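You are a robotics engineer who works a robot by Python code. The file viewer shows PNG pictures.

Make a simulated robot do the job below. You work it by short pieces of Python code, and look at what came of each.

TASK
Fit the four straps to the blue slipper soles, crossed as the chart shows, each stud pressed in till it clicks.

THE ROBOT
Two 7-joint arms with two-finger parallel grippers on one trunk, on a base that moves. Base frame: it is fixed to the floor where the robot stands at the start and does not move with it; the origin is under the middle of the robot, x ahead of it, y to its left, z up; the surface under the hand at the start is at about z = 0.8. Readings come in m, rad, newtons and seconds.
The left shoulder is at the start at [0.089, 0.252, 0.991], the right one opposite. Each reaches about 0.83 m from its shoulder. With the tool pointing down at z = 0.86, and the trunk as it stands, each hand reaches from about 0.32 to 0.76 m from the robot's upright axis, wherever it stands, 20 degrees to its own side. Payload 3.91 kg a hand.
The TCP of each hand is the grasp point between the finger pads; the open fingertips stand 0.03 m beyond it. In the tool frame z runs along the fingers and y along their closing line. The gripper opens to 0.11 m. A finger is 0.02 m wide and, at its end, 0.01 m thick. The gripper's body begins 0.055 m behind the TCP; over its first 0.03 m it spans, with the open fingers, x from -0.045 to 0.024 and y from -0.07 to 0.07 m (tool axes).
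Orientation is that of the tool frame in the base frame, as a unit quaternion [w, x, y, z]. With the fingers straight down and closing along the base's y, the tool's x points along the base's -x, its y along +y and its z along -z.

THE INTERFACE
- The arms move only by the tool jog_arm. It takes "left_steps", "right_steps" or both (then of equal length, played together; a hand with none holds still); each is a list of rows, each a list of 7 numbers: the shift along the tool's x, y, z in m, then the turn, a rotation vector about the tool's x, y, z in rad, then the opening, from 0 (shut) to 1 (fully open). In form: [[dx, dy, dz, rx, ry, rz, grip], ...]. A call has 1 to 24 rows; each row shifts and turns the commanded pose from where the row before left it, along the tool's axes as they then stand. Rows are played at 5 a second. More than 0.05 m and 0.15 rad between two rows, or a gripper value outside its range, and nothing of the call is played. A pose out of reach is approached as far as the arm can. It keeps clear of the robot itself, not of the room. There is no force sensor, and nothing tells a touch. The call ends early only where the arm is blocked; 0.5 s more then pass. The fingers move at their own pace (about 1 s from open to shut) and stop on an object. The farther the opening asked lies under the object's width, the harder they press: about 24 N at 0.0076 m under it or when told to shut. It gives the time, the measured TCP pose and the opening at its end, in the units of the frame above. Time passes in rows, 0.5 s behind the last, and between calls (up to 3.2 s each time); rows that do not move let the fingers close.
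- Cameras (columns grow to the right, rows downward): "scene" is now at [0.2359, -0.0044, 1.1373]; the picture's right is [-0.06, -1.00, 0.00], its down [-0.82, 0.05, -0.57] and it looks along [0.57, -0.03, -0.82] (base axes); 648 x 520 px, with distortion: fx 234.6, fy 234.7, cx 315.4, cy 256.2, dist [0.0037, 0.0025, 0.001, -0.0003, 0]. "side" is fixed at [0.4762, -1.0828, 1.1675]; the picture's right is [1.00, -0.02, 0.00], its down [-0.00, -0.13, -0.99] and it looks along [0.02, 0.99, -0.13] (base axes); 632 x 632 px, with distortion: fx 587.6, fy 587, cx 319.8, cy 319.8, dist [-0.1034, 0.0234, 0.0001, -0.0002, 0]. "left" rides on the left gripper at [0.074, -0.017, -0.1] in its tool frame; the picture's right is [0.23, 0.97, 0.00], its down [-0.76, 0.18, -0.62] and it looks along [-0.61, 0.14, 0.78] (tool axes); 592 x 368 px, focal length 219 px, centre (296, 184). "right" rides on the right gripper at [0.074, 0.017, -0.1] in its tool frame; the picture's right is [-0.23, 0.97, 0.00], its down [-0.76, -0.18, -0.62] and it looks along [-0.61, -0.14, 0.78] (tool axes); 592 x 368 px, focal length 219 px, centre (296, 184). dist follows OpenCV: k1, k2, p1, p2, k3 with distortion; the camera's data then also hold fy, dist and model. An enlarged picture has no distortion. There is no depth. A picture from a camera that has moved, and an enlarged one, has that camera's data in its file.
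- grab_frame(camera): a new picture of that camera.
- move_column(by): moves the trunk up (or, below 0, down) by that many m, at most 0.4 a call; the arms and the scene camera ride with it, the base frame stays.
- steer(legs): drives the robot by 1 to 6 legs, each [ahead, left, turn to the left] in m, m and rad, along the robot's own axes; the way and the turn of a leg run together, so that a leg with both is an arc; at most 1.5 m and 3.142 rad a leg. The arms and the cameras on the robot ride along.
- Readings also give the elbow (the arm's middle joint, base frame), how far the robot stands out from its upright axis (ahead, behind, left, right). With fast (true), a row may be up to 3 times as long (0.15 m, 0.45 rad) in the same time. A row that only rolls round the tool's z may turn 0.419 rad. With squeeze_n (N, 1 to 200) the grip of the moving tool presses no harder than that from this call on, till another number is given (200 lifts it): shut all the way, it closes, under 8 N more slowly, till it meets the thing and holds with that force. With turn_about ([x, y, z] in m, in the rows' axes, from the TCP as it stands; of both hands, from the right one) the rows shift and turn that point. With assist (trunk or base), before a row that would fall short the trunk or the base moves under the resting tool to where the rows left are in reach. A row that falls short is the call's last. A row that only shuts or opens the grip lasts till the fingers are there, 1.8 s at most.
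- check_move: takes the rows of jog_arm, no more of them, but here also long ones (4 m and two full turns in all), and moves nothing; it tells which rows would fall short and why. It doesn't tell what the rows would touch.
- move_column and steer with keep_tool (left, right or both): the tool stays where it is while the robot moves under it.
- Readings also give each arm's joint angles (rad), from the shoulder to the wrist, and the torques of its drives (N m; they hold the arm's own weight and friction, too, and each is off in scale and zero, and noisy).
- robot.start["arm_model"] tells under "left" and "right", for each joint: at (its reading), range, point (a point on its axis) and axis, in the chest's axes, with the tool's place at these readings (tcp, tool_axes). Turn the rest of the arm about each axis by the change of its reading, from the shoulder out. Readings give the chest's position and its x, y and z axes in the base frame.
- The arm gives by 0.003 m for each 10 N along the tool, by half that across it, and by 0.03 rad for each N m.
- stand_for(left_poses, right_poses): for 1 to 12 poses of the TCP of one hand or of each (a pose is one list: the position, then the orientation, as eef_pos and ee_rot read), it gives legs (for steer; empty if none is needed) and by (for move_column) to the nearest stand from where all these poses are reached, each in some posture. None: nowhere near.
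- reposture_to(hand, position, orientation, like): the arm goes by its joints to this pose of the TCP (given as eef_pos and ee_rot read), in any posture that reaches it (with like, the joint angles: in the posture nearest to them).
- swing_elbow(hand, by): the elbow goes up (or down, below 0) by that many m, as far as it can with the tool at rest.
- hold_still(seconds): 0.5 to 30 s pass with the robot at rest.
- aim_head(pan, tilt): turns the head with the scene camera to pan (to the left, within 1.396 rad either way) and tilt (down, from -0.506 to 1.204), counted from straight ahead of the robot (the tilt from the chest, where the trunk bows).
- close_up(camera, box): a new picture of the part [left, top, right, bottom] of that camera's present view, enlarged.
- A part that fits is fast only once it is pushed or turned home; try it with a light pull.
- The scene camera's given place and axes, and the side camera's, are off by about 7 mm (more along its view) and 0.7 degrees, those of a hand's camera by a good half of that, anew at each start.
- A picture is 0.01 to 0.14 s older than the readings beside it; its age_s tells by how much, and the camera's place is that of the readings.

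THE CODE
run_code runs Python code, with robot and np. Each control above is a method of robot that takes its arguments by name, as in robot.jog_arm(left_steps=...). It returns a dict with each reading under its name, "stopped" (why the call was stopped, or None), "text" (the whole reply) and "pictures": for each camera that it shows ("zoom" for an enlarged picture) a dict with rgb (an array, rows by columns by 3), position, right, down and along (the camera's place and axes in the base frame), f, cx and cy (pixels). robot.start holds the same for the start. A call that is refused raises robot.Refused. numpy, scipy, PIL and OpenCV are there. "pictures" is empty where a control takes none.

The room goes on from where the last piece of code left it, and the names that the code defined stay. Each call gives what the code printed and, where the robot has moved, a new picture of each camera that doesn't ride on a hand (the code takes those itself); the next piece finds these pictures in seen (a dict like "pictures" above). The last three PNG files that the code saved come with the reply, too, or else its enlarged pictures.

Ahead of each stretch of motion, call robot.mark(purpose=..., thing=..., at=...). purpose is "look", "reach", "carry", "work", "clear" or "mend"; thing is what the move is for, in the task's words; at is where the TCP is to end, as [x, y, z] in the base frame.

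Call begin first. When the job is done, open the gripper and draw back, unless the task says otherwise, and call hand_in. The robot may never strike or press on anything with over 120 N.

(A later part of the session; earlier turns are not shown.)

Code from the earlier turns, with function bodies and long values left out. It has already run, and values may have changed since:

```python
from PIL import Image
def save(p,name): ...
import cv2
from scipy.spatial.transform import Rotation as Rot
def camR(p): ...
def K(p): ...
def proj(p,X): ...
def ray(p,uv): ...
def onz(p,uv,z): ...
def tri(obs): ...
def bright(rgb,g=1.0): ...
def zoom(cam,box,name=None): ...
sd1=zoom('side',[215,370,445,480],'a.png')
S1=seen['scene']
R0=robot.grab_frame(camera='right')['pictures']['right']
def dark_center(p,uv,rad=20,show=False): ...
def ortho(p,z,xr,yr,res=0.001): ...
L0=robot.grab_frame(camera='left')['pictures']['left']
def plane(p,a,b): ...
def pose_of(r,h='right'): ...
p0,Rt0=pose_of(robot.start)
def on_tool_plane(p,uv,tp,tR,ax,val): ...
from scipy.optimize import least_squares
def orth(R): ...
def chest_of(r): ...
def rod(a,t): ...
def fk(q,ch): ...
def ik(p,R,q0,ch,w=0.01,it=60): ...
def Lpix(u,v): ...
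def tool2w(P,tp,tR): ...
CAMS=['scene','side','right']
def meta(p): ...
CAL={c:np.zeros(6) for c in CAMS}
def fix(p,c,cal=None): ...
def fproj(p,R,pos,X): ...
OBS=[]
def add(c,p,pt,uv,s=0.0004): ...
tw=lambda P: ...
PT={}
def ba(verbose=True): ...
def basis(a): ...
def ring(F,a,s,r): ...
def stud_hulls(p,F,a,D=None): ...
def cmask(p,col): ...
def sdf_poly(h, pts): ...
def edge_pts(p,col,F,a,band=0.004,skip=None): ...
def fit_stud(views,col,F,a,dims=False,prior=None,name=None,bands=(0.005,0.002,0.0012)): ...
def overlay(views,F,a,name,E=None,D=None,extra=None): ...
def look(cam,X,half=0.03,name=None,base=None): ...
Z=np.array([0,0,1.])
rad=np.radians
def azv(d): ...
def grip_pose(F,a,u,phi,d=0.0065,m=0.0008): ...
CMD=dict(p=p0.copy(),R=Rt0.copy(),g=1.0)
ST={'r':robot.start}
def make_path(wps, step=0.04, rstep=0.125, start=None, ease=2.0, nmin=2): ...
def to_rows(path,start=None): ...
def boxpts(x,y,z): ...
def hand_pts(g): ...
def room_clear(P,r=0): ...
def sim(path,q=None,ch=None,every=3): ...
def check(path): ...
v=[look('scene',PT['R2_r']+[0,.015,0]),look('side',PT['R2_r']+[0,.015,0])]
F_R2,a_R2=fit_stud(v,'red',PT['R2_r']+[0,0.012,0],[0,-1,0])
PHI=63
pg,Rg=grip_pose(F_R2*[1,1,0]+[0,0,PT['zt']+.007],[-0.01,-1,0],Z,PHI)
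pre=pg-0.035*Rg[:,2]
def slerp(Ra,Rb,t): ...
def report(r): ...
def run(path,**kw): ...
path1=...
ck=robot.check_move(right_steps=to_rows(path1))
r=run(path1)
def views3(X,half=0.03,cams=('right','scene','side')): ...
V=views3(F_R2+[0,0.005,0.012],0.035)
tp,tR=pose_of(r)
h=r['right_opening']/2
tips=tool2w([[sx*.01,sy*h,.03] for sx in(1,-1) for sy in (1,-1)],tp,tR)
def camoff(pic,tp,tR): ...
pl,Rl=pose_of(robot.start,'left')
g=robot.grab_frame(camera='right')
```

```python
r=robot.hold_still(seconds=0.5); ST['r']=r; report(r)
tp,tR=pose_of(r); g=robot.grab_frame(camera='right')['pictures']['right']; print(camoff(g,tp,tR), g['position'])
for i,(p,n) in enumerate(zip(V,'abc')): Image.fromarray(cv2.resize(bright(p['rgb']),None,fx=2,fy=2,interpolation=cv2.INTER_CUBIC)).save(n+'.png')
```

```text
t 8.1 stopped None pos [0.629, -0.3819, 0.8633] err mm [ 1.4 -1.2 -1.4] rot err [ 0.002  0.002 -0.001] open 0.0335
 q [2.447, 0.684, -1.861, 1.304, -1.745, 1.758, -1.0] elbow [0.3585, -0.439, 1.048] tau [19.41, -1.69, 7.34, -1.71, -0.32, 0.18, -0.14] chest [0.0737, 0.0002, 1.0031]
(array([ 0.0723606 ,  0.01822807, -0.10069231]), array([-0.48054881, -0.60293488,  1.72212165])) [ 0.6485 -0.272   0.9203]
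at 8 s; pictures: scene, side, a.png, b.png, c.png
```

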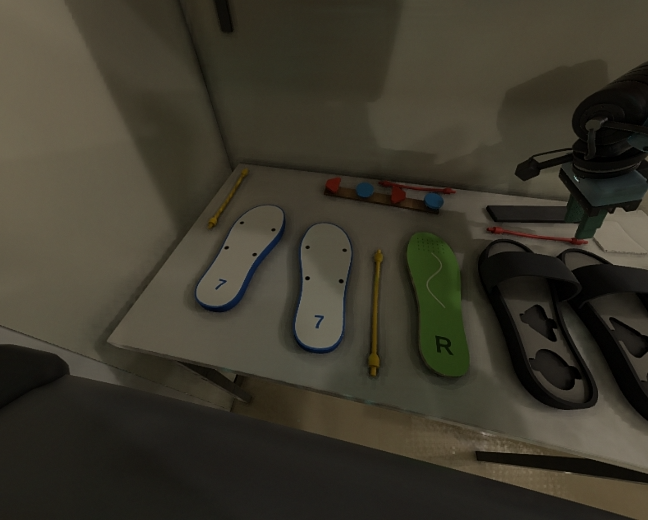

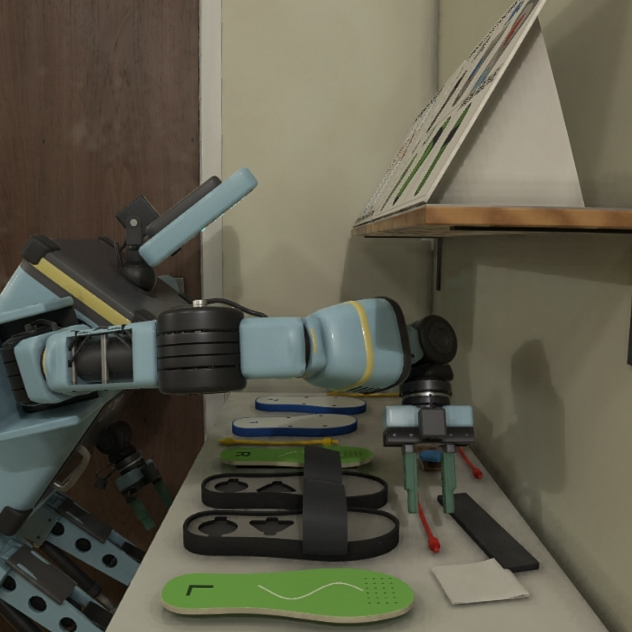

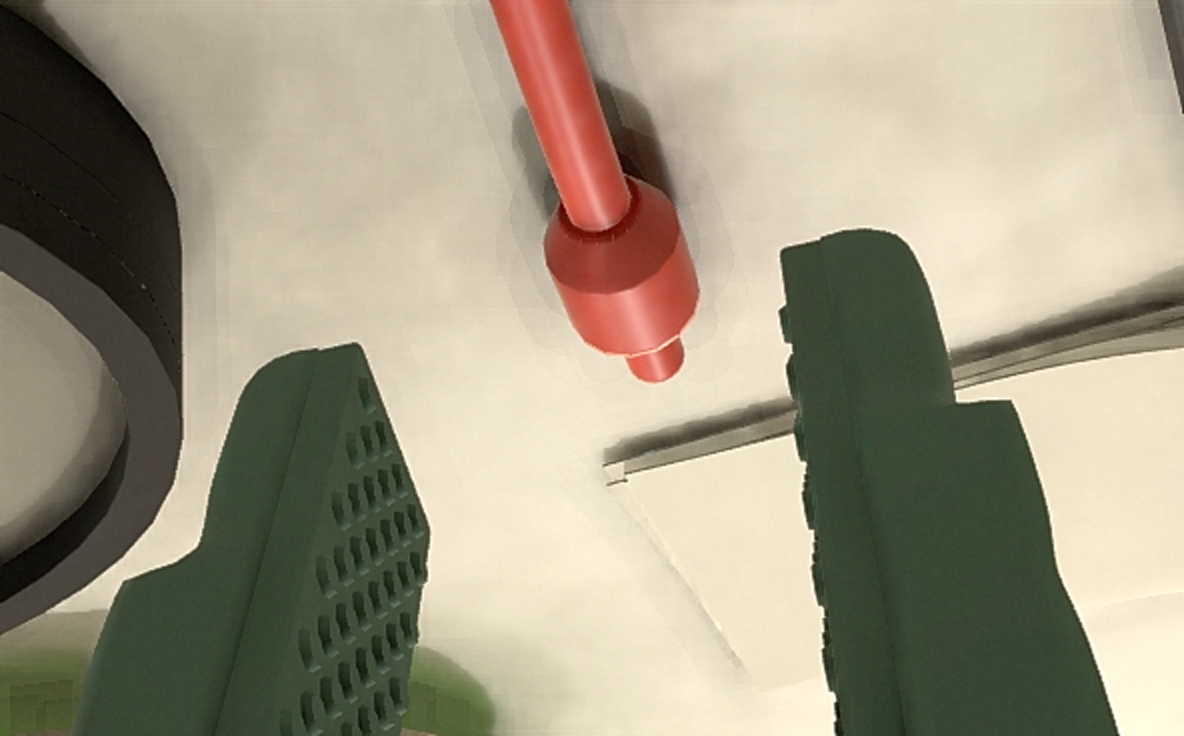

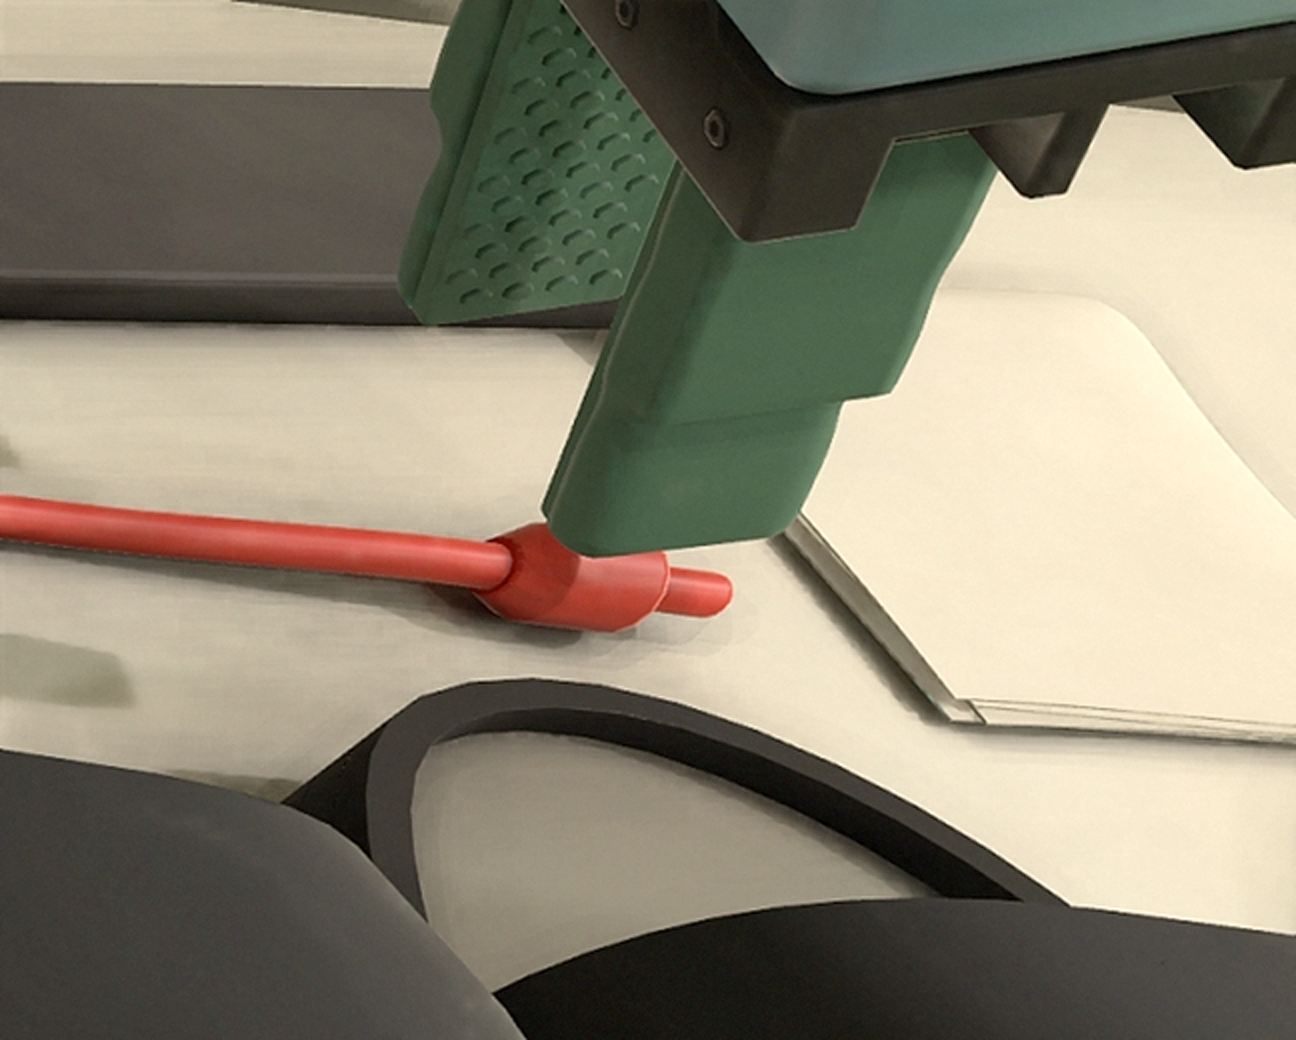

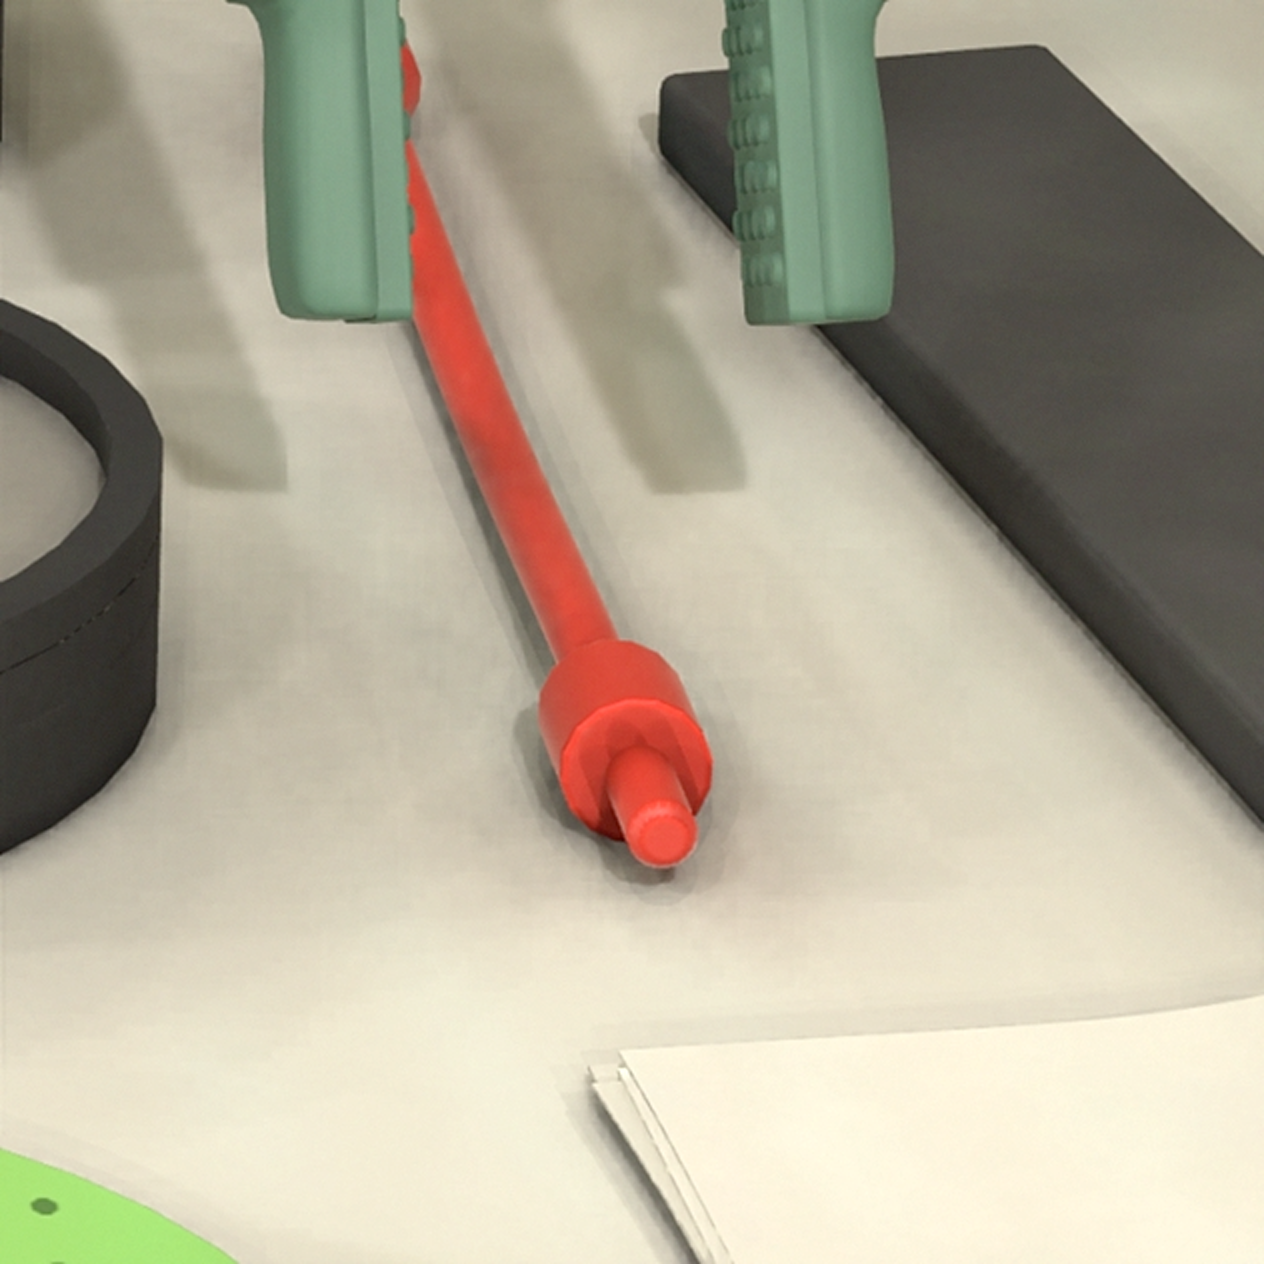

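```python
C0=np.array([0.0728,0.0174,-0.1006]); RC0=Rot.from_rotvec([-0.4791,-0.6037,1.7224]).as_matrix()
def tool_from_cam(p):
    R=camR(p)@RC0.T; return p['position']-R@C0,R
OFFS=[camoff(R0,p0,Rt0),camoff(V[0]['raw'],tp,tR)]
# re-express the first fingertip observations in the camera-derived tool frame
tp0,tR0=tool_from_cam(R0)
for i,o in enumerate(OBS):
    if not isinstance(o[2],str):
        P=Rt0.T@(o[2]-p0)
        if abs(abs(P[1])-0.055)<1e-4: P[1]=np.sign(P[1])*0.0553
        OBS[i]=(o[0],o[1],tp0+tR0@P,o[3],o[4])
tp,tR=tool_from_cam(V[0]['raw']); h=0.0335/2+0.0003
h2=lambda u,v:((u+.5)/2-.5,(v+.5)/2-.5)
tw=lambda P: tp+tR@np.array(P)
add('right',V[0]['raw'],tw([.01,-h,.03]),h2(358,342),.0003); add('right',V[0]['raw'],tw([-.01,-h,.03]),h2(430,528),.0003); add('right',V[0]['raw'],tw([.01,h,.03]),h2(780,249),.0003)
add('scene',V[1]['raw'],tw([.01,h,.03]),h2(428,326),.0005); add('scene',V[1]['raw'],tw([.01,-h,.03]),h2(541,513),.0005)
add('side',V[2]['raw'],tw([-.01,-h,.03]),h2(412,321),.0005); add('side',V[2]['raw'],tw([-.01,h,.03]),h2(787,325),.0005); add('side',V[2]['raw'],tw([.01,h,.03]),h2(745,325),.0005)
def stud_obs(views,cams,col,F,a,name):
    for p,c in zip(views,cams):
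        d=F-p['position']; d/=np.linalg.norm(d)
        F1,a1=fit_stud([p],col,F,a,prior=lambda FF,aa:np.r_[(FF-F)@d/0.0005,(aa-a)/0.005])
        add(c,p['raw'],name,proj(p,F1)[0],0.0003)
stud_obs([V[0]]+v,['right','scene','side'],'red',F_R2,np.array([-0.012,-1,0]),'R2_F')
OBS[:]=[o for o in OBS if not(isinstance(o[2],str) and o[2]=='R2_r')]
ba()
def refix(ps,cams):
    out=[]
    for p,c in zip(ps,cams): q=fix(p['raw'],c); q['raw']=p['raw']; out.append(q)
    return out
V=refix(V,['right','scene','side'])
F_R2,a_R2=fit_stud(V,'red',PT['R2_F'],[-0.012,-1,0]); print(F_R2,a_R2)
overlay(V,F_R2,a_R2,'a.png',extra=[tw([sx*.01,sy*h,.03]) for sx in(1,-1) for sy in (1,-1)])
print('tool',tp,'cmd',CMD['p'])
```

```text
scene [-3.6  3.5 -7.2 -2.1  4.2 -1.5]
side [ 1.  -3.8  5.7 -6.9 -0.2 -8.8]
right [ 3.1 -1.2 -4.9 -7.1  3.8  8. ]
A_fl [0.5373 0.2288 0.8179] [1.  0.9 0.6]
A_fr [0.5312 0.1612 0.8179] [0.9 0.8 0.6]
A_rl [0.4703 0.2306 0.818 ] [0.9 0.9 0.6]
A_rr [0.4653 0.1751 0.8179] [0.8 0.8 0.6]
B_fl [0.5011 0.0864 0.8178] [0.7 0.7 0.6]
B_fr [0.5077 0.0189 0.8179] [0.7 0.6 0.5]
B_rl [0.4353 0.0718 0.8179] [0.6 0.6 0.6]
B_rr [0.4408 0.0163 0.8179] [0.6 0.6 0.5]
R1_r [ 0.7453 -0.2147  0.8077] [1.  0.9 0.7]
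R2_F [ 0.6302 -0.4233  0.8071] [0.2 0.4 0.3]
T_fl [0.7705 0.3366 0.8   ] [1.7 1.6 0.7]
T_nl [0.283  0.3337 0.8001] [1.3 2.4 0.7]
Y1_far [0.738  0.3    0.8073] [1.6 1.5 0.8]
Y2_near [ 0.3112 -0.0442  0.8072] [0.7 0.8 0.7]
zs 0.8178861458692057 zt 0.8000997166765177 [0.0005431  0.00056598]
rms 0.5424477729569711 big [('right', 'tool', [0.5, 0.9])]
[ 0.63016127 -0.42340175  0.80697802] [-0.01140218 -0.99963312  0.02456865]
tool [ 0.63003024 -0.38230686  0.86343855] cmd [ 0.6275693  -0.38074554  0.86473362]
at 8 s; pictures: a.png
```

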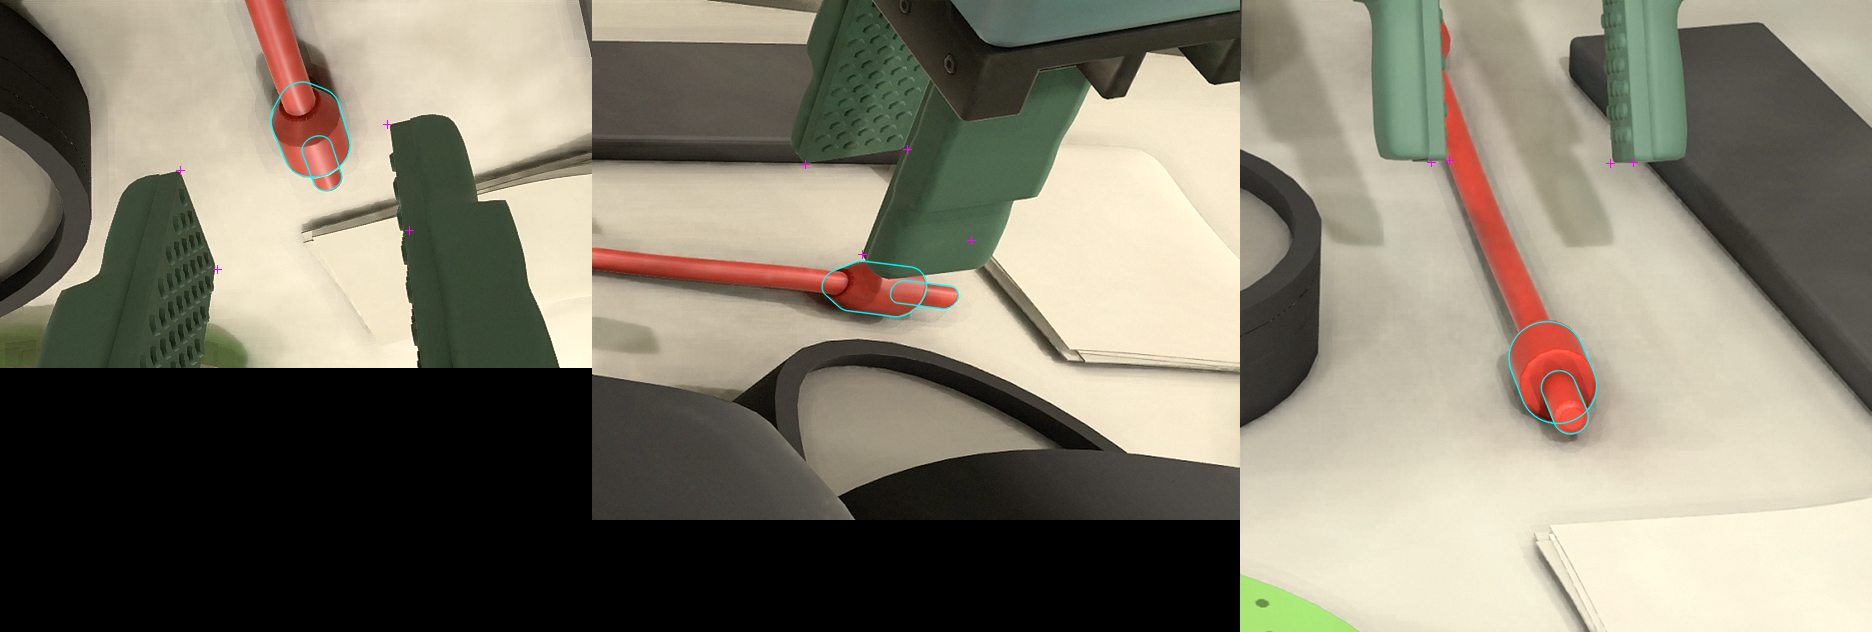

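```python
def sync():
    # take the measured tool pose as the one commanded (rows are relative, so this removes the small offset)
    g=robot.grab_frame(camera='right')['pictures']['right']; p,R=tool_from_cam(g)
    print('sync by',np.round((p-CMD['p'])*1000,1),np.round(Rot.from_matrix(R@CMD['R'].T).as_rotvec(),4)); CMD['p'],CMD['R']=p,R; return p,R
def tool_now():
    return tool_from_cam(robot.grab_frame(camera='right')['pictures']['right'])
sync()
pg,Rg=grip_pose([F_R2[0],F_R2[1],0.807],[-0.0114,-1,0],Z,PHI,d=0.0065,m=0.0006)
robot.mark(purpose="reach", thing="red strap", at=[float(x) for x in pg])
path=make_path([(pg,Rg,0.27)],step=0.015)+[(pg,Rg,0.27),(pg,Rg,0.0)]
print(len(path))
r=run(path)
tp,tR=tool_now(); print('tool err',np.round((tp-pg)*1000,1))
V=views3(F_R2+[0,0.005,0.005],0.03)
F,a=fit_stud(V,'red',F_R2,a_R2); print(F,a,'in tool',tR.T@(F-tp),tR.T@a)
def tips_now(tp,tR,o): h=o/2+.0003; return [tp+tR@np.array([sx*.01,sy*h,.03]) for sx in(1,-1) for sy in (1,-1)]
overlay(V,F,a,'a.png',extra=tips_now(tp,tR,r['right_opening']))
```

```text
sync by [ 2.4 -1.6 -1.1] [0.001  0.0011 0.0005]
7
t 9.9 stopped None pos [0.6287, -0.3987, 0.8315] err mm [-1.7  1.6 -0.3] rot err [0.002 0.002 0.001] open 0.0126
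 q [2.398, 0.716, -1.874, 1.309, -1.777, 1.702, -1.004] elbow [0.3569, -0.4497, 1.0352] tau [19.5, -1.41, 7.43, -1.54, -0.3, 0.25, -0.1] chest [0.0737, 0.0002, 1.0031]
tool err [-1.4  3.2 -0.7]
[ 0.62921216 -0.42030761  0.80595352] [-0.019655   -0.99979641  0.00456309] in tool [-0.00935033  0.00041995  0.03290746] [-0.89371604 -0.00989437  0.44852395]
at 10 s; pictures: scene, side, a.png
```

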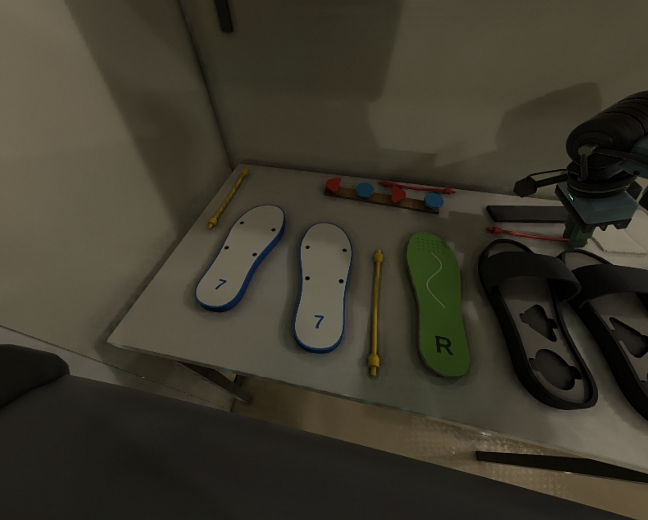

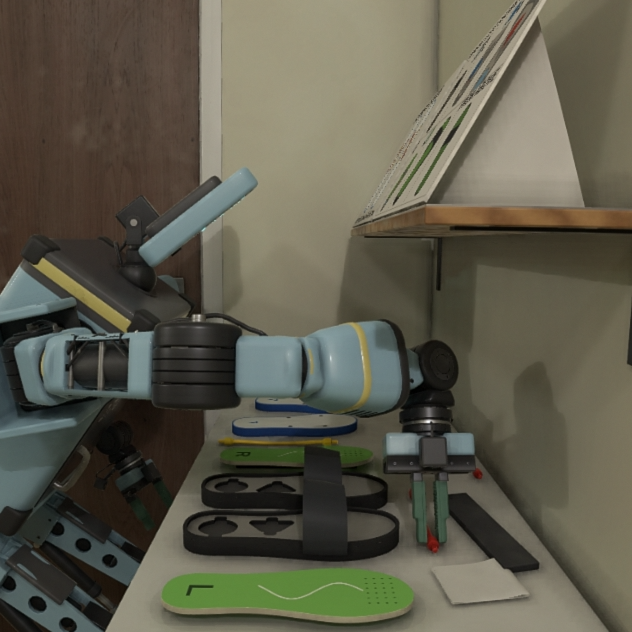

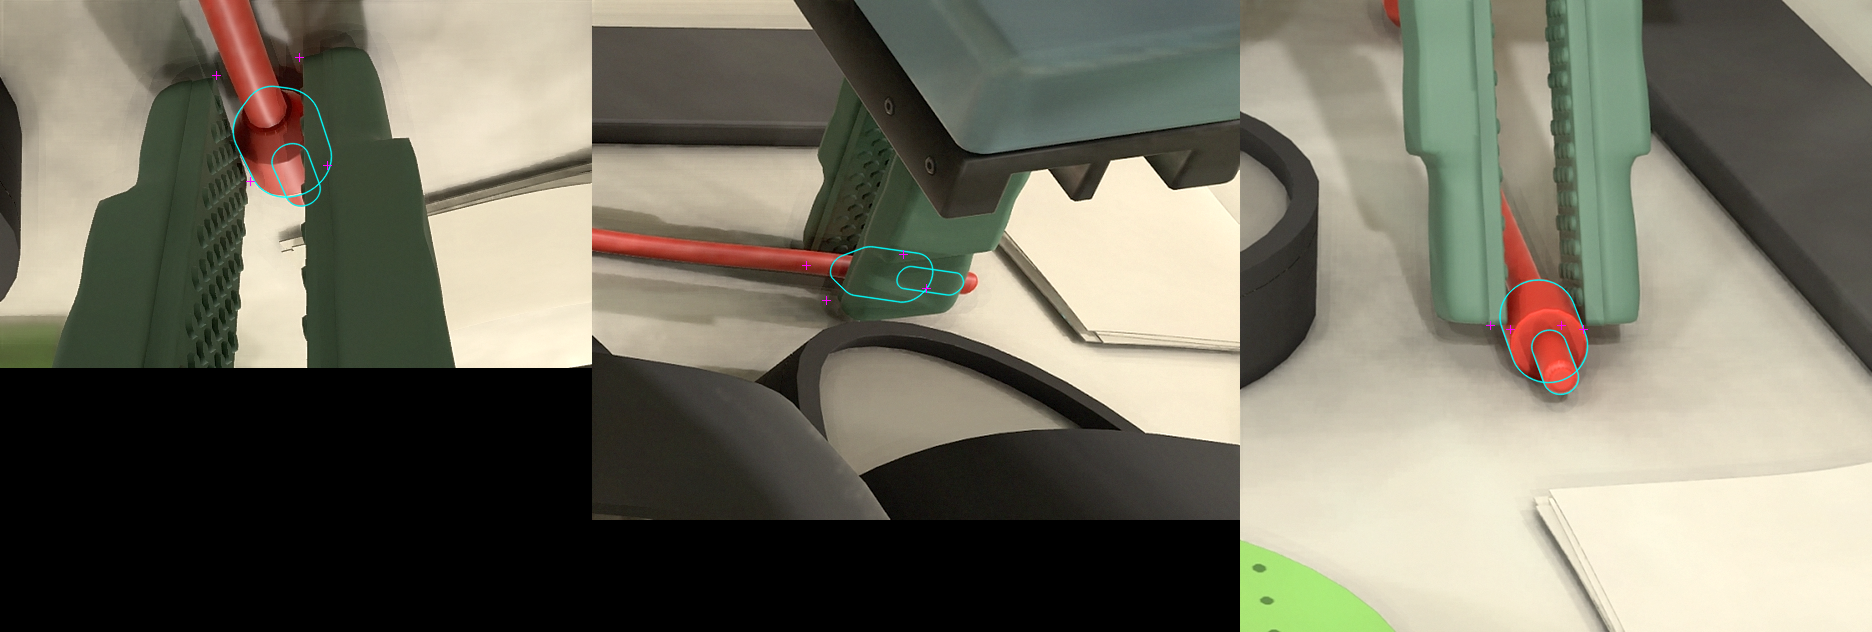

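```python
for p in (S1,v[0]['raw'],V[1]['raw'],seen['scene']): print(p['position'],p['along'],p['right'])
for p in (sd1,V[2]['raw']): print(p['position'],p['along'])
print(camoff(V[0]['raw'],*pose_of(r)), fk(np.array(r['right_joint angles']),chest_of(r))[0], r['chest position'], r['robot x, y, heading'], r['head pan, tilt'])
for i,(p,n) in enumerate(zip(V,'abc')): Image.fromarray(cv2.resize(bright(p['rgb']),None,fx=1.5,fy=1.5,interpolation=cv2.INTER_CUBIC)).save(n+'.png')
```

```text
[0.2381 0.016  1.1418] [ 0.6079  0.1235 -0.7843] [ 0.199 -0.98   0.   ]
[0.2381 0.016  1.1418] [ 0.6079  0.1235 -0.7843] [ 0.199 -0.98   0.   ]
[0.238  0.016  1.1419] [ 0.6079  0.1234 -0.7844] [ 0.199 -0.98   0.   ]
[0.238  0.016  1.1419] [ 0.6079  0.1234 -0.7844] [ 0.199 -0.98   0.   ]
[ 0.4762 -1.0828  1.1675] [ 0.0171  0.992  -0.1253]
[ 0.4762 -1.0828  1.1675] [ 0.0171  0.992  -0.1253]
(array([ 0.07445557,  0.01760815, -0.10096946]), array([-0.4798111 , -0.60276559,  1.72226296])) [ 0.62959026 -0.39807558  0.83205117] [0.0737, 0.0002, 1.0031] [-0.0016, 0.0031, 0.001] [0.201, 0.902]
at 10 s; pictures: a.png, b.png, c.png
```

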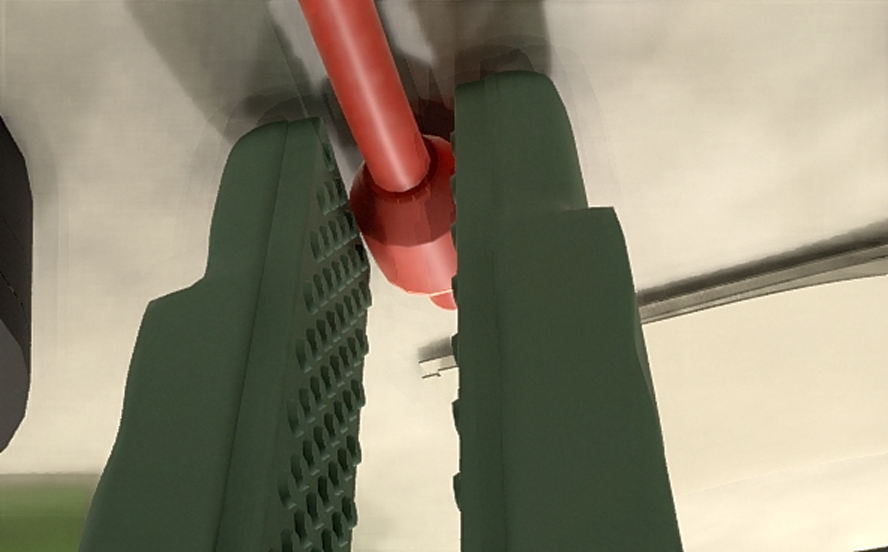

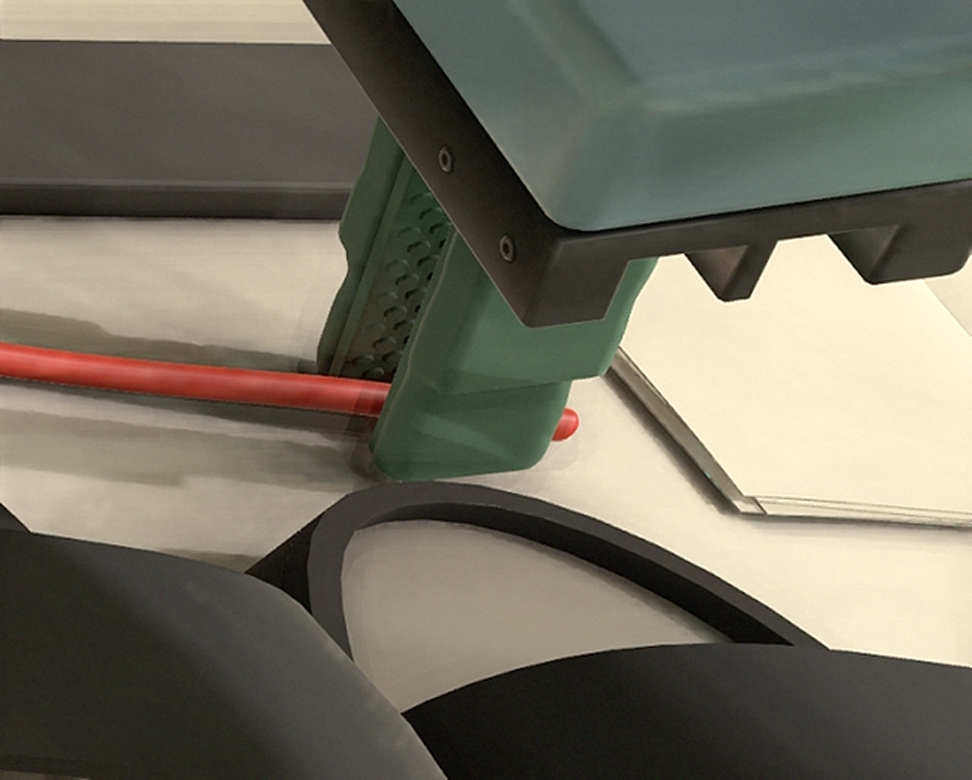

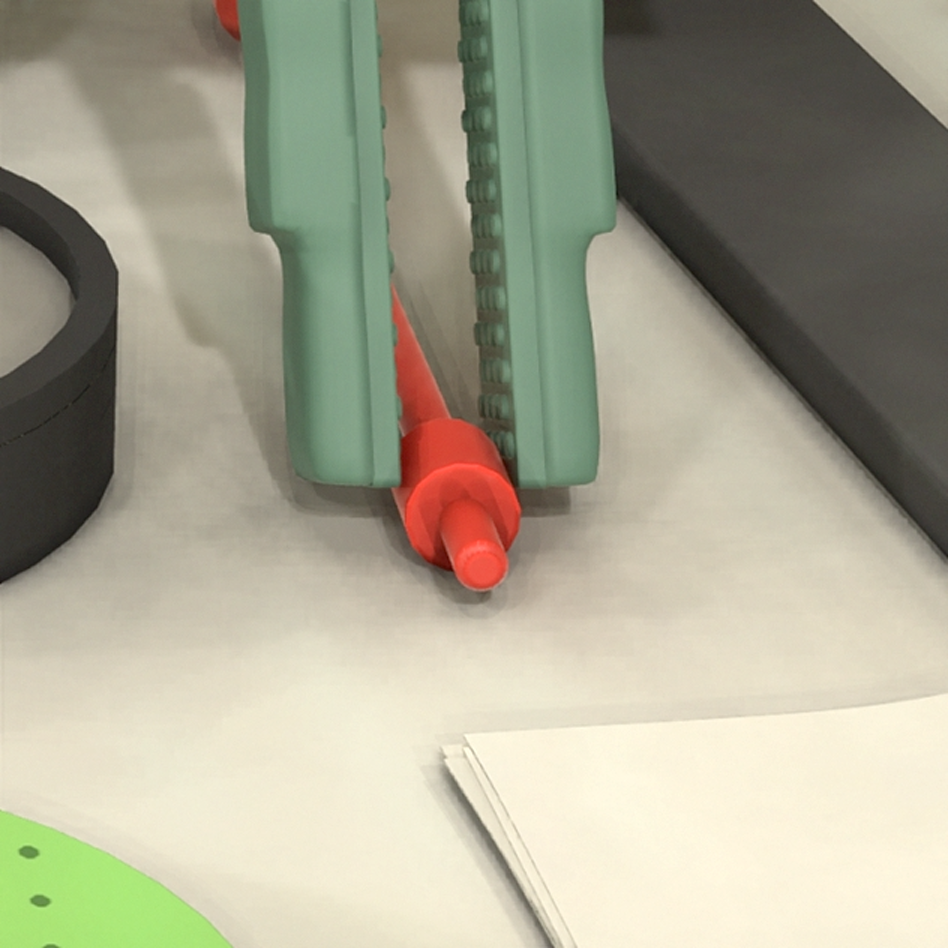

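```python
old=list(OBS); tp1,tR1=tool_from_cam([o for o in old if o[0]=='right' and o[1]['position'][0]>0.5][0][1])
C0=np.array([0.0736,0.0173,-0.1004])
STOPS=[]
def meanR(Rs): return Rot.from_matrix(np.array(Rs)).mean().as_matrix()
def new_stop(r=None,pic=None,cmd=None,sp=0.0006):
    r=r or ST['r']; pic=pic or robot.grab_frame(camera='right')['pictures']['right']
    pe,Re=pose_of(r); pc,Rc=tool_from_cam(pic); l=[pe,pe,pc]
    if cmd is not None: l+= [cmd,cmd]
    s=dict(p0=np.mean(l,0),R0=meanR([Re,Rc]),sp=sp,d=np.zeros(6),pe=pe,pc=pc,open=r['right_opening']); STOPS.append(s); return len(STOPS)-1
def stop_pose(k,d=None):
    s=STOPS[k]; d=s['d'] if d is None else d; return s['p0']+d[:3],Rot.from_rotvec(d[3:]).as_matrix()@s['R0']
off=np.array([0.001,-0.0003,-0.001])
new_stop(robot.start,R0,p0+off)
STOPS.append(dict(p0=np.mean([[0.629,-0.3819,0.8633]]*2+[[0.630,-0.3825,0.8635]]+[np.array([0.6276,-0.3807,0.8647])+off]*2,0),R0=tR1,sp=.0006,d=np.zeros(6),open=.0335))
new_stop(r,V[0]['raw'],np.array([0.628,-0.3987,0.8329])+off)
OBS=[]
def add(c,p,pt,uv,s=0.0004,k=None):
    m=meta(p); m.pop('raw',None); m['R']=camR(p); OBS.append((c,m,pt,np.array(uv,float),s,len(STOPS)-1 if k is None else k))
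for c,m,pt,uv,s in old:
    if isinstance(pt,str): OBS.append((c,m,pt,uv,s,0 if (c!='right' or m['position'][0]<0.5) else 1))
    elif pt[2]>1: OBS.append((c,m,tR0.T@(pt-tp0),uv,s,0))
    else: OBS.append((c,m,tR1.T@(pt-tp1),uv,s,1))
def fix(p,c,k=None):
    p=p.get('raw',p); d=CAL[c]; q=dict(p); q['raw']=p; q['cam']=c
    if c=='right':
        k=len(STOPS)-1 if k is None else k; tp,tR=stop_pose(k); R=tR@RC0; pos=tp+tR@C0; q['k']=k
    else: R=camR(p); pos=p['position']
    R2=R@Rot.from_rotvec(d[3:]).as_matrix(); q['position']=pos+R@d[:3]; q['right'],q['down'],q['along']=R2.T; return q
def refix(ps): return [fix(p,p['cam'],p.get('k')) for p in ps]
def ba(verbose=True,show=None):
    names=sorted({o[2] for o in OBS if isinstance(o[2],str)}); ks=sorted({o[5] for o in OBS})
    for n in names:
        if n not in PT:
            l=[(fix(o[1],o[0],o[5]),o[3]) for o in OBS if isinstance(o[2],str) and o[2]==n]
            PT[n]=tri(l)[0] if len(l)>1 else onz(l[0][0],l[0][1],0.818)
    nk=6*len(ks); i0=18+nk
    x0=np.r_[np.concatenate([CAL[c] for c in CAMS]),np.concatenate([STOPS[k]['d'] for k in ks]),np.concatenate([PT[n] for n in names]),PT['zs'],PT['zt']]
    pri={'scene':[.004,.004,.007,.008,.008,.008],'side':[.004,.004,.007,.008,.008,.008],'right':[.003,.003,.004,.005,.005,.005]}
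    def res(x,split=False):
        cal={c:x[6*i:6*i+6] for i,c in enumerate(CAMS)}; P=dict(zip(names,x[i0:-2].reshape(-1,3))); zs,zt=x[-2:]
        D=dict(zip(ks,x[18:i0].reshape(-1,6))); TP={k:stop_pose(k,D[k]) for k in ks}
        dR={c:Rot.from_rotvec(cal[c][3:]).as_matrix() for c in CAMS}; out=[]
        for c,m,pt,uv,s,k in OBS:
            tp,tR=TP[k]; X=P[pt] if isinstance(pt,str) else tp+tR@pt
            R,pos=(tR@RC0,tp+tR@C0) if c=='right' else (m['R'],m['position'])
            w,z=fproj(m,R@dR[c],pos+R@cal[c][:3],X); out.append((w-uv)*z/m['f']/s)
        if split: return out
        ex=[cal[c]/pri[c] for c in CAMS]+[D[k]/([STOPS[k]['sp']]*3+[.0012]*3) for k in ks]
        for n in names:
            if n[:2] in('A_','B_'): ex.append([(P[n][2]-zs)/.0002])
            if n[:2]=='T_': ex.append([(P[n][2]-zt)/.0005])
            if n[:3] in('Y1_','Y2_','R1_','R2_'): ex.append([(P[n][2]-zt-.007)/.0005])
        return np.concatenate(out+ex)
    sol=least_squares(res,x0,x_scale=0.001,loss='soft_l1',f_scale=2,max_nfev=12); x=sol.x
    for i,c in enumerate(CAMS): CAL[c]=x[6*i:6*i+6]
    for k,d in zip(ks,x[18:i0].reshape(-1,6)): STOPS[k]['d']=d
    PT.update(dict(zip(names,x[i0:-2].reshape(-1,3)))); PT['zs'],PT['zt']=x[-2:]
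    if verbose:
        for c in CAMS: print(c,np.round(CAL[c]*1000,1))
        for k in ks[-3:]: print('stop',k,np.round(stop_pose(k)[0],4),np.round(STOPS[k]['d']*1000,1))
        for n in names:
            if show is None or n.startswith(show): print(n,np.round(PT[n],4))
        print('zs %.4f zt %.4f'%(PT['zs'],PT['zt']))
        rs=res(x,True); print('rms %.2f'%np.sqrt(np.mean(np.square(rs))),'big',[(o[0],o[5],o[2] if isinstance(o[2],str) else 'tool',np.round(r_*o[4]*1000,1).tolist()) for o,r_ in zip(OBS,rs) if np.linalg.norm(r_)>2.5])
h=0.0126/2+.0003; h15=lambda u,v:((u+.5)/1.5-.5,(v+.5)/1.5-.5)
A=np.array
add('right',V[0]['raw'],A([.01,-h,.03]),h15(319,116),.0003); add('right',V[0]['raw'],A([.01,h,.03]),h15(455,84),.0003)
add('side',V[2]['raw'],A([-.01,-h,.03]),h15(400,488),.0005); add('side',V[2]['raw'],A([-.01,h,.03]),h15(520,489),.0005)
add('scene',V[1]['raw'],A([.01,-h,.03]),h15(369,446),.0006)
ba(show=('A_','R2'))
V=[fix(p,c) for p,c in zip(V,['right','scene','side'])]
tp,tR=stop_pose(2)
F,a=fit_stud(V,'red',F_R2,a_R2); print(F,a,'in tool',tR.T@(F-tp),tR.T@a)
overlay(V,F,a,'a.png',extra=tips_now(tp,tR,r['right_opening']))
```

```text
scene [-3.9  2.8 -6.7 -3.9  4.6 -0.7]
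side [ 1.2 -2.7  8.2 -6.6  0.  -7.2]
right [ 3.5 -0.1 -4.4 -4.1  2.9  6.9]
stop 0 [ 0.3998 -0.1642  1.0675] [ 0.5 -0.1 -0.1  0.4 -0.4 -0.5]
stop 1 [ 0.6294 -0.3818  0.8631] [ 0.4 -0.2 -0.4  0.1 -0.1 -0. ]
stop 2 [ 0.6284 -0.3983  0.8322] [-0.5  0.3  0.5 -0.   0.  -0. ]
A_fl [0.5374 0.2287 0.8176]
A_fr [0.5313 0.1611 0.8177]
A_rl [0.4705 0.2306 0.8178]
A_rr [0.4656 0.1751 0.8176]
R2_F [ 0.6296 -0.4227  0.8068]
zs 0.8177 zt 0.7999
rms 0.57 big [('side', 0, 'A_rl', [-0.0, 1.0]), ('right', 1, 'tool', [0.4, 0.9])]
[ 0.62830189 -0.42192249  0.80675829] [-0.02846597 -0.99941914  0.01873686] in tool [-0.00951208  0.00015083  0.03336938] [-0.89985694 -0.01825953  0.43580279]
at 10 s; pictures: a.png
```

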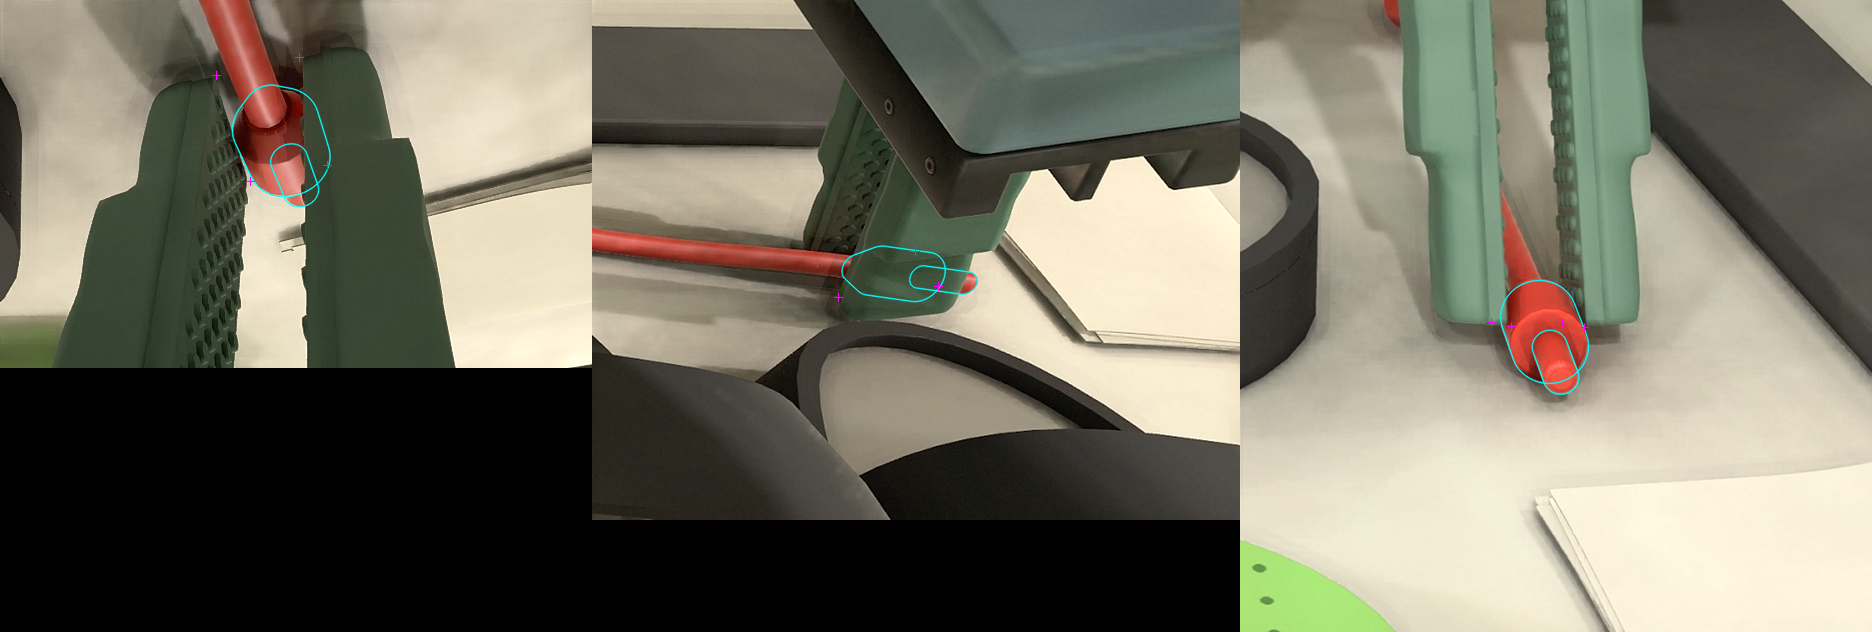

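```python
HELD=dict(F=np.array([-0.0095,0,0.0334]),a=np.array([-0.895,0,0.446]))
def held_pose(F,a,u,H=None):
    H=H or HELD; at=H['a']/np.linalg.norm(H['a']); ut=np.array([0,0,-1.])
    if abs(at[2])>0.97: ut=np.array([-1.,0,0])
    ut=ut-at*(ut@at); ut/=np.linalg.norm(ut)
    a=np.array(a,float); a/=np.linalg.norm(a); u=np.array(u,float); u=u-a*(u@a); u/=np.linalg.norm(u)
    R=np.stack([a,u,np.cross(a,u)],1)@np.stack([at,ut,np.cross(at,ut)],1).T
    return np.array(F,float)-R@H['F'],R
def pitched(F,az,pitch,g=0):
    # az: direction from the stud towards its strap; pitch 0 = lying, 90 = pin down
    c,s=np.cos(rad(pitch)),np.sin(rad(pitch)); h=azv(az)
    return held_pose(F,-c*h-s*Z,c*Z-s*h)+(g,)
CMD['p'],CMD['R']=stop_pose(2)
path=make_path([pitched([0.628,-0.418,0.84],89.5,12),pitched([0.622,-0.39,0.872],90,42),pitched([0.612,-0.335,0.915],93,76),pitched([0.595,-0.20,0.94],98,90),pitched([0.57,-0.03,0.93],106,90)],step=0.04,rstep=0.12)
print(len(path)); q2=sim(path); check(path)
```

```text
21
0 [ 0.628 -0.399  0.838] [ 2.41  0.73 -1.86  1.31 -1.76  1.7  -1.02] el [ 0.35 -0.45  1.04] wr [ 0.63 -0.32  1.01] 
3 [ 0.627 -0.399  0.883] [ 2.44  0.81 -1.72  1.23 -1.53  1.69 -1.16] el [ 0.33 -0.47  1.04] wr [ 0.63 -0.38  1.07] 
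6 [ 0.622 -0.391  0.905] [ 2.4   0.87 -1.59  1.14 -1.27  1.67 -1.27] el [ 0.32 -0.49  1.04] wr [ 0.62 -0.44  1.09] 
9 [ 0.618 -0.377  0.927] [ 2.32  0.9  -1.47  1.04 -1.01  1.67 -1.36] el [ 0.32 -0.49  1.02] wr [ 0.62 -0.48  1.08] 
12 [ 0.61  -0.329  0.951] [ 2.22  0.9  -1.35  1.05 -0.72  1.64 -1.37] el [ 0.32 -0.49  1.  ] wr [ 0.62 -0.48  1.06] 
15 [ 0.597 -0.212  0.963] [ 2.15  0.83 -1.31  1.27 -0.61  1.42 -1.26] el [ 0.34 -0.48  0.99] wr [ 0.62 -0.38  1.05] 
18 [ 0.582 -0.094  0.959] [ 2.15  0.65 -1.33  1.36 -0.63  1.26 -1.19] el [ 0.37 -0.43  0.98] wr [ 0.62 -0.26  1.04] 
20 [ 0.577 -0.055  0.953] [ 2.16  0.57 -1.35  1.35 -0.66  1.23 -1.17] el [ 0.39 -0.41  0.99] wr [ 0.62 -0.22  1.04] 
{('finger', 'table'): (0.005, 0), ('fore', 'shelf'): (0.038, 7)}
every row is in reach
at 10 s; pictures: scene, side
```

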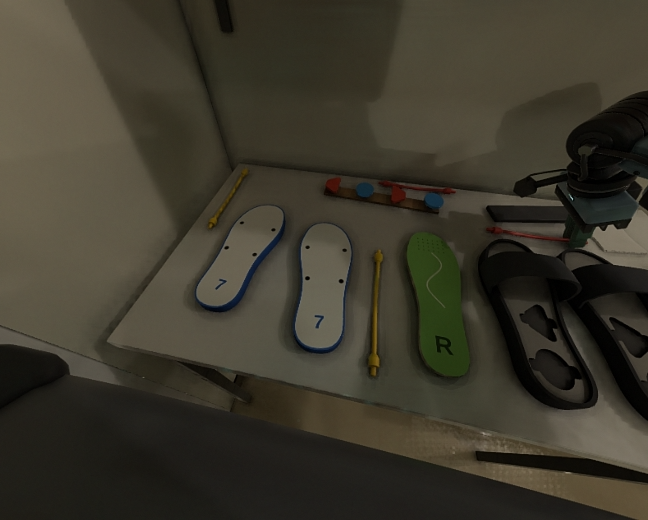

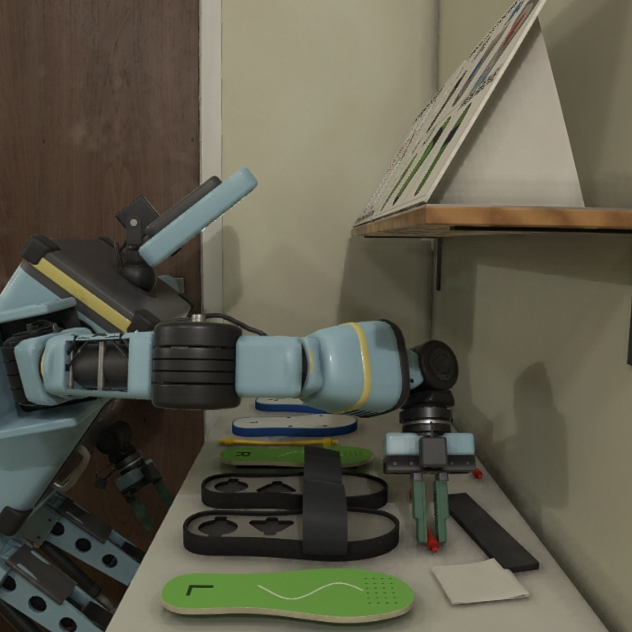

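```python
robot.mark(purpose="carry", thing="red strap", at=[float(x) for x in path[-1][0]])
r=run(path)
k=new_stop(cmd=CMD['p']); tp,tR=stop_pose(k)
Rg_=robot.grab_frame(camera='right')['pictures']['right']; Image.fromarray(cv2.resize(bright(Rg_['rgb']),None,fx=1.5,fy=1.5)).save('b.png')
Fh,ah=tp+tR@HELD['F'],tR@HELD['a']
V=views3(Fh,0.035); overlay(V,Fh,ah,'a.png',extra=tips_now(tp,tR,r['right_opening']))
```

```text
t 14.5 stopped None pos [0.5794, -0.0541, 0.9518] err mm [ 2.3  0.6 -1.6] rot err [-0.001 -0.007  0.   ] open 0.0125
 q [2.159, 0.565, -1.349, 1.34, -0.663, 1.234, -1.175] elbow [0.3843, -0.4046, 0.9848] tau [19.03, -0.87, 8.44, 0.09, 0.8, -0.49, -0.17] chest [0.0738, 0.0001, 1.0028]
at 15 s; pictures: scene, side, b.png, a.png
```

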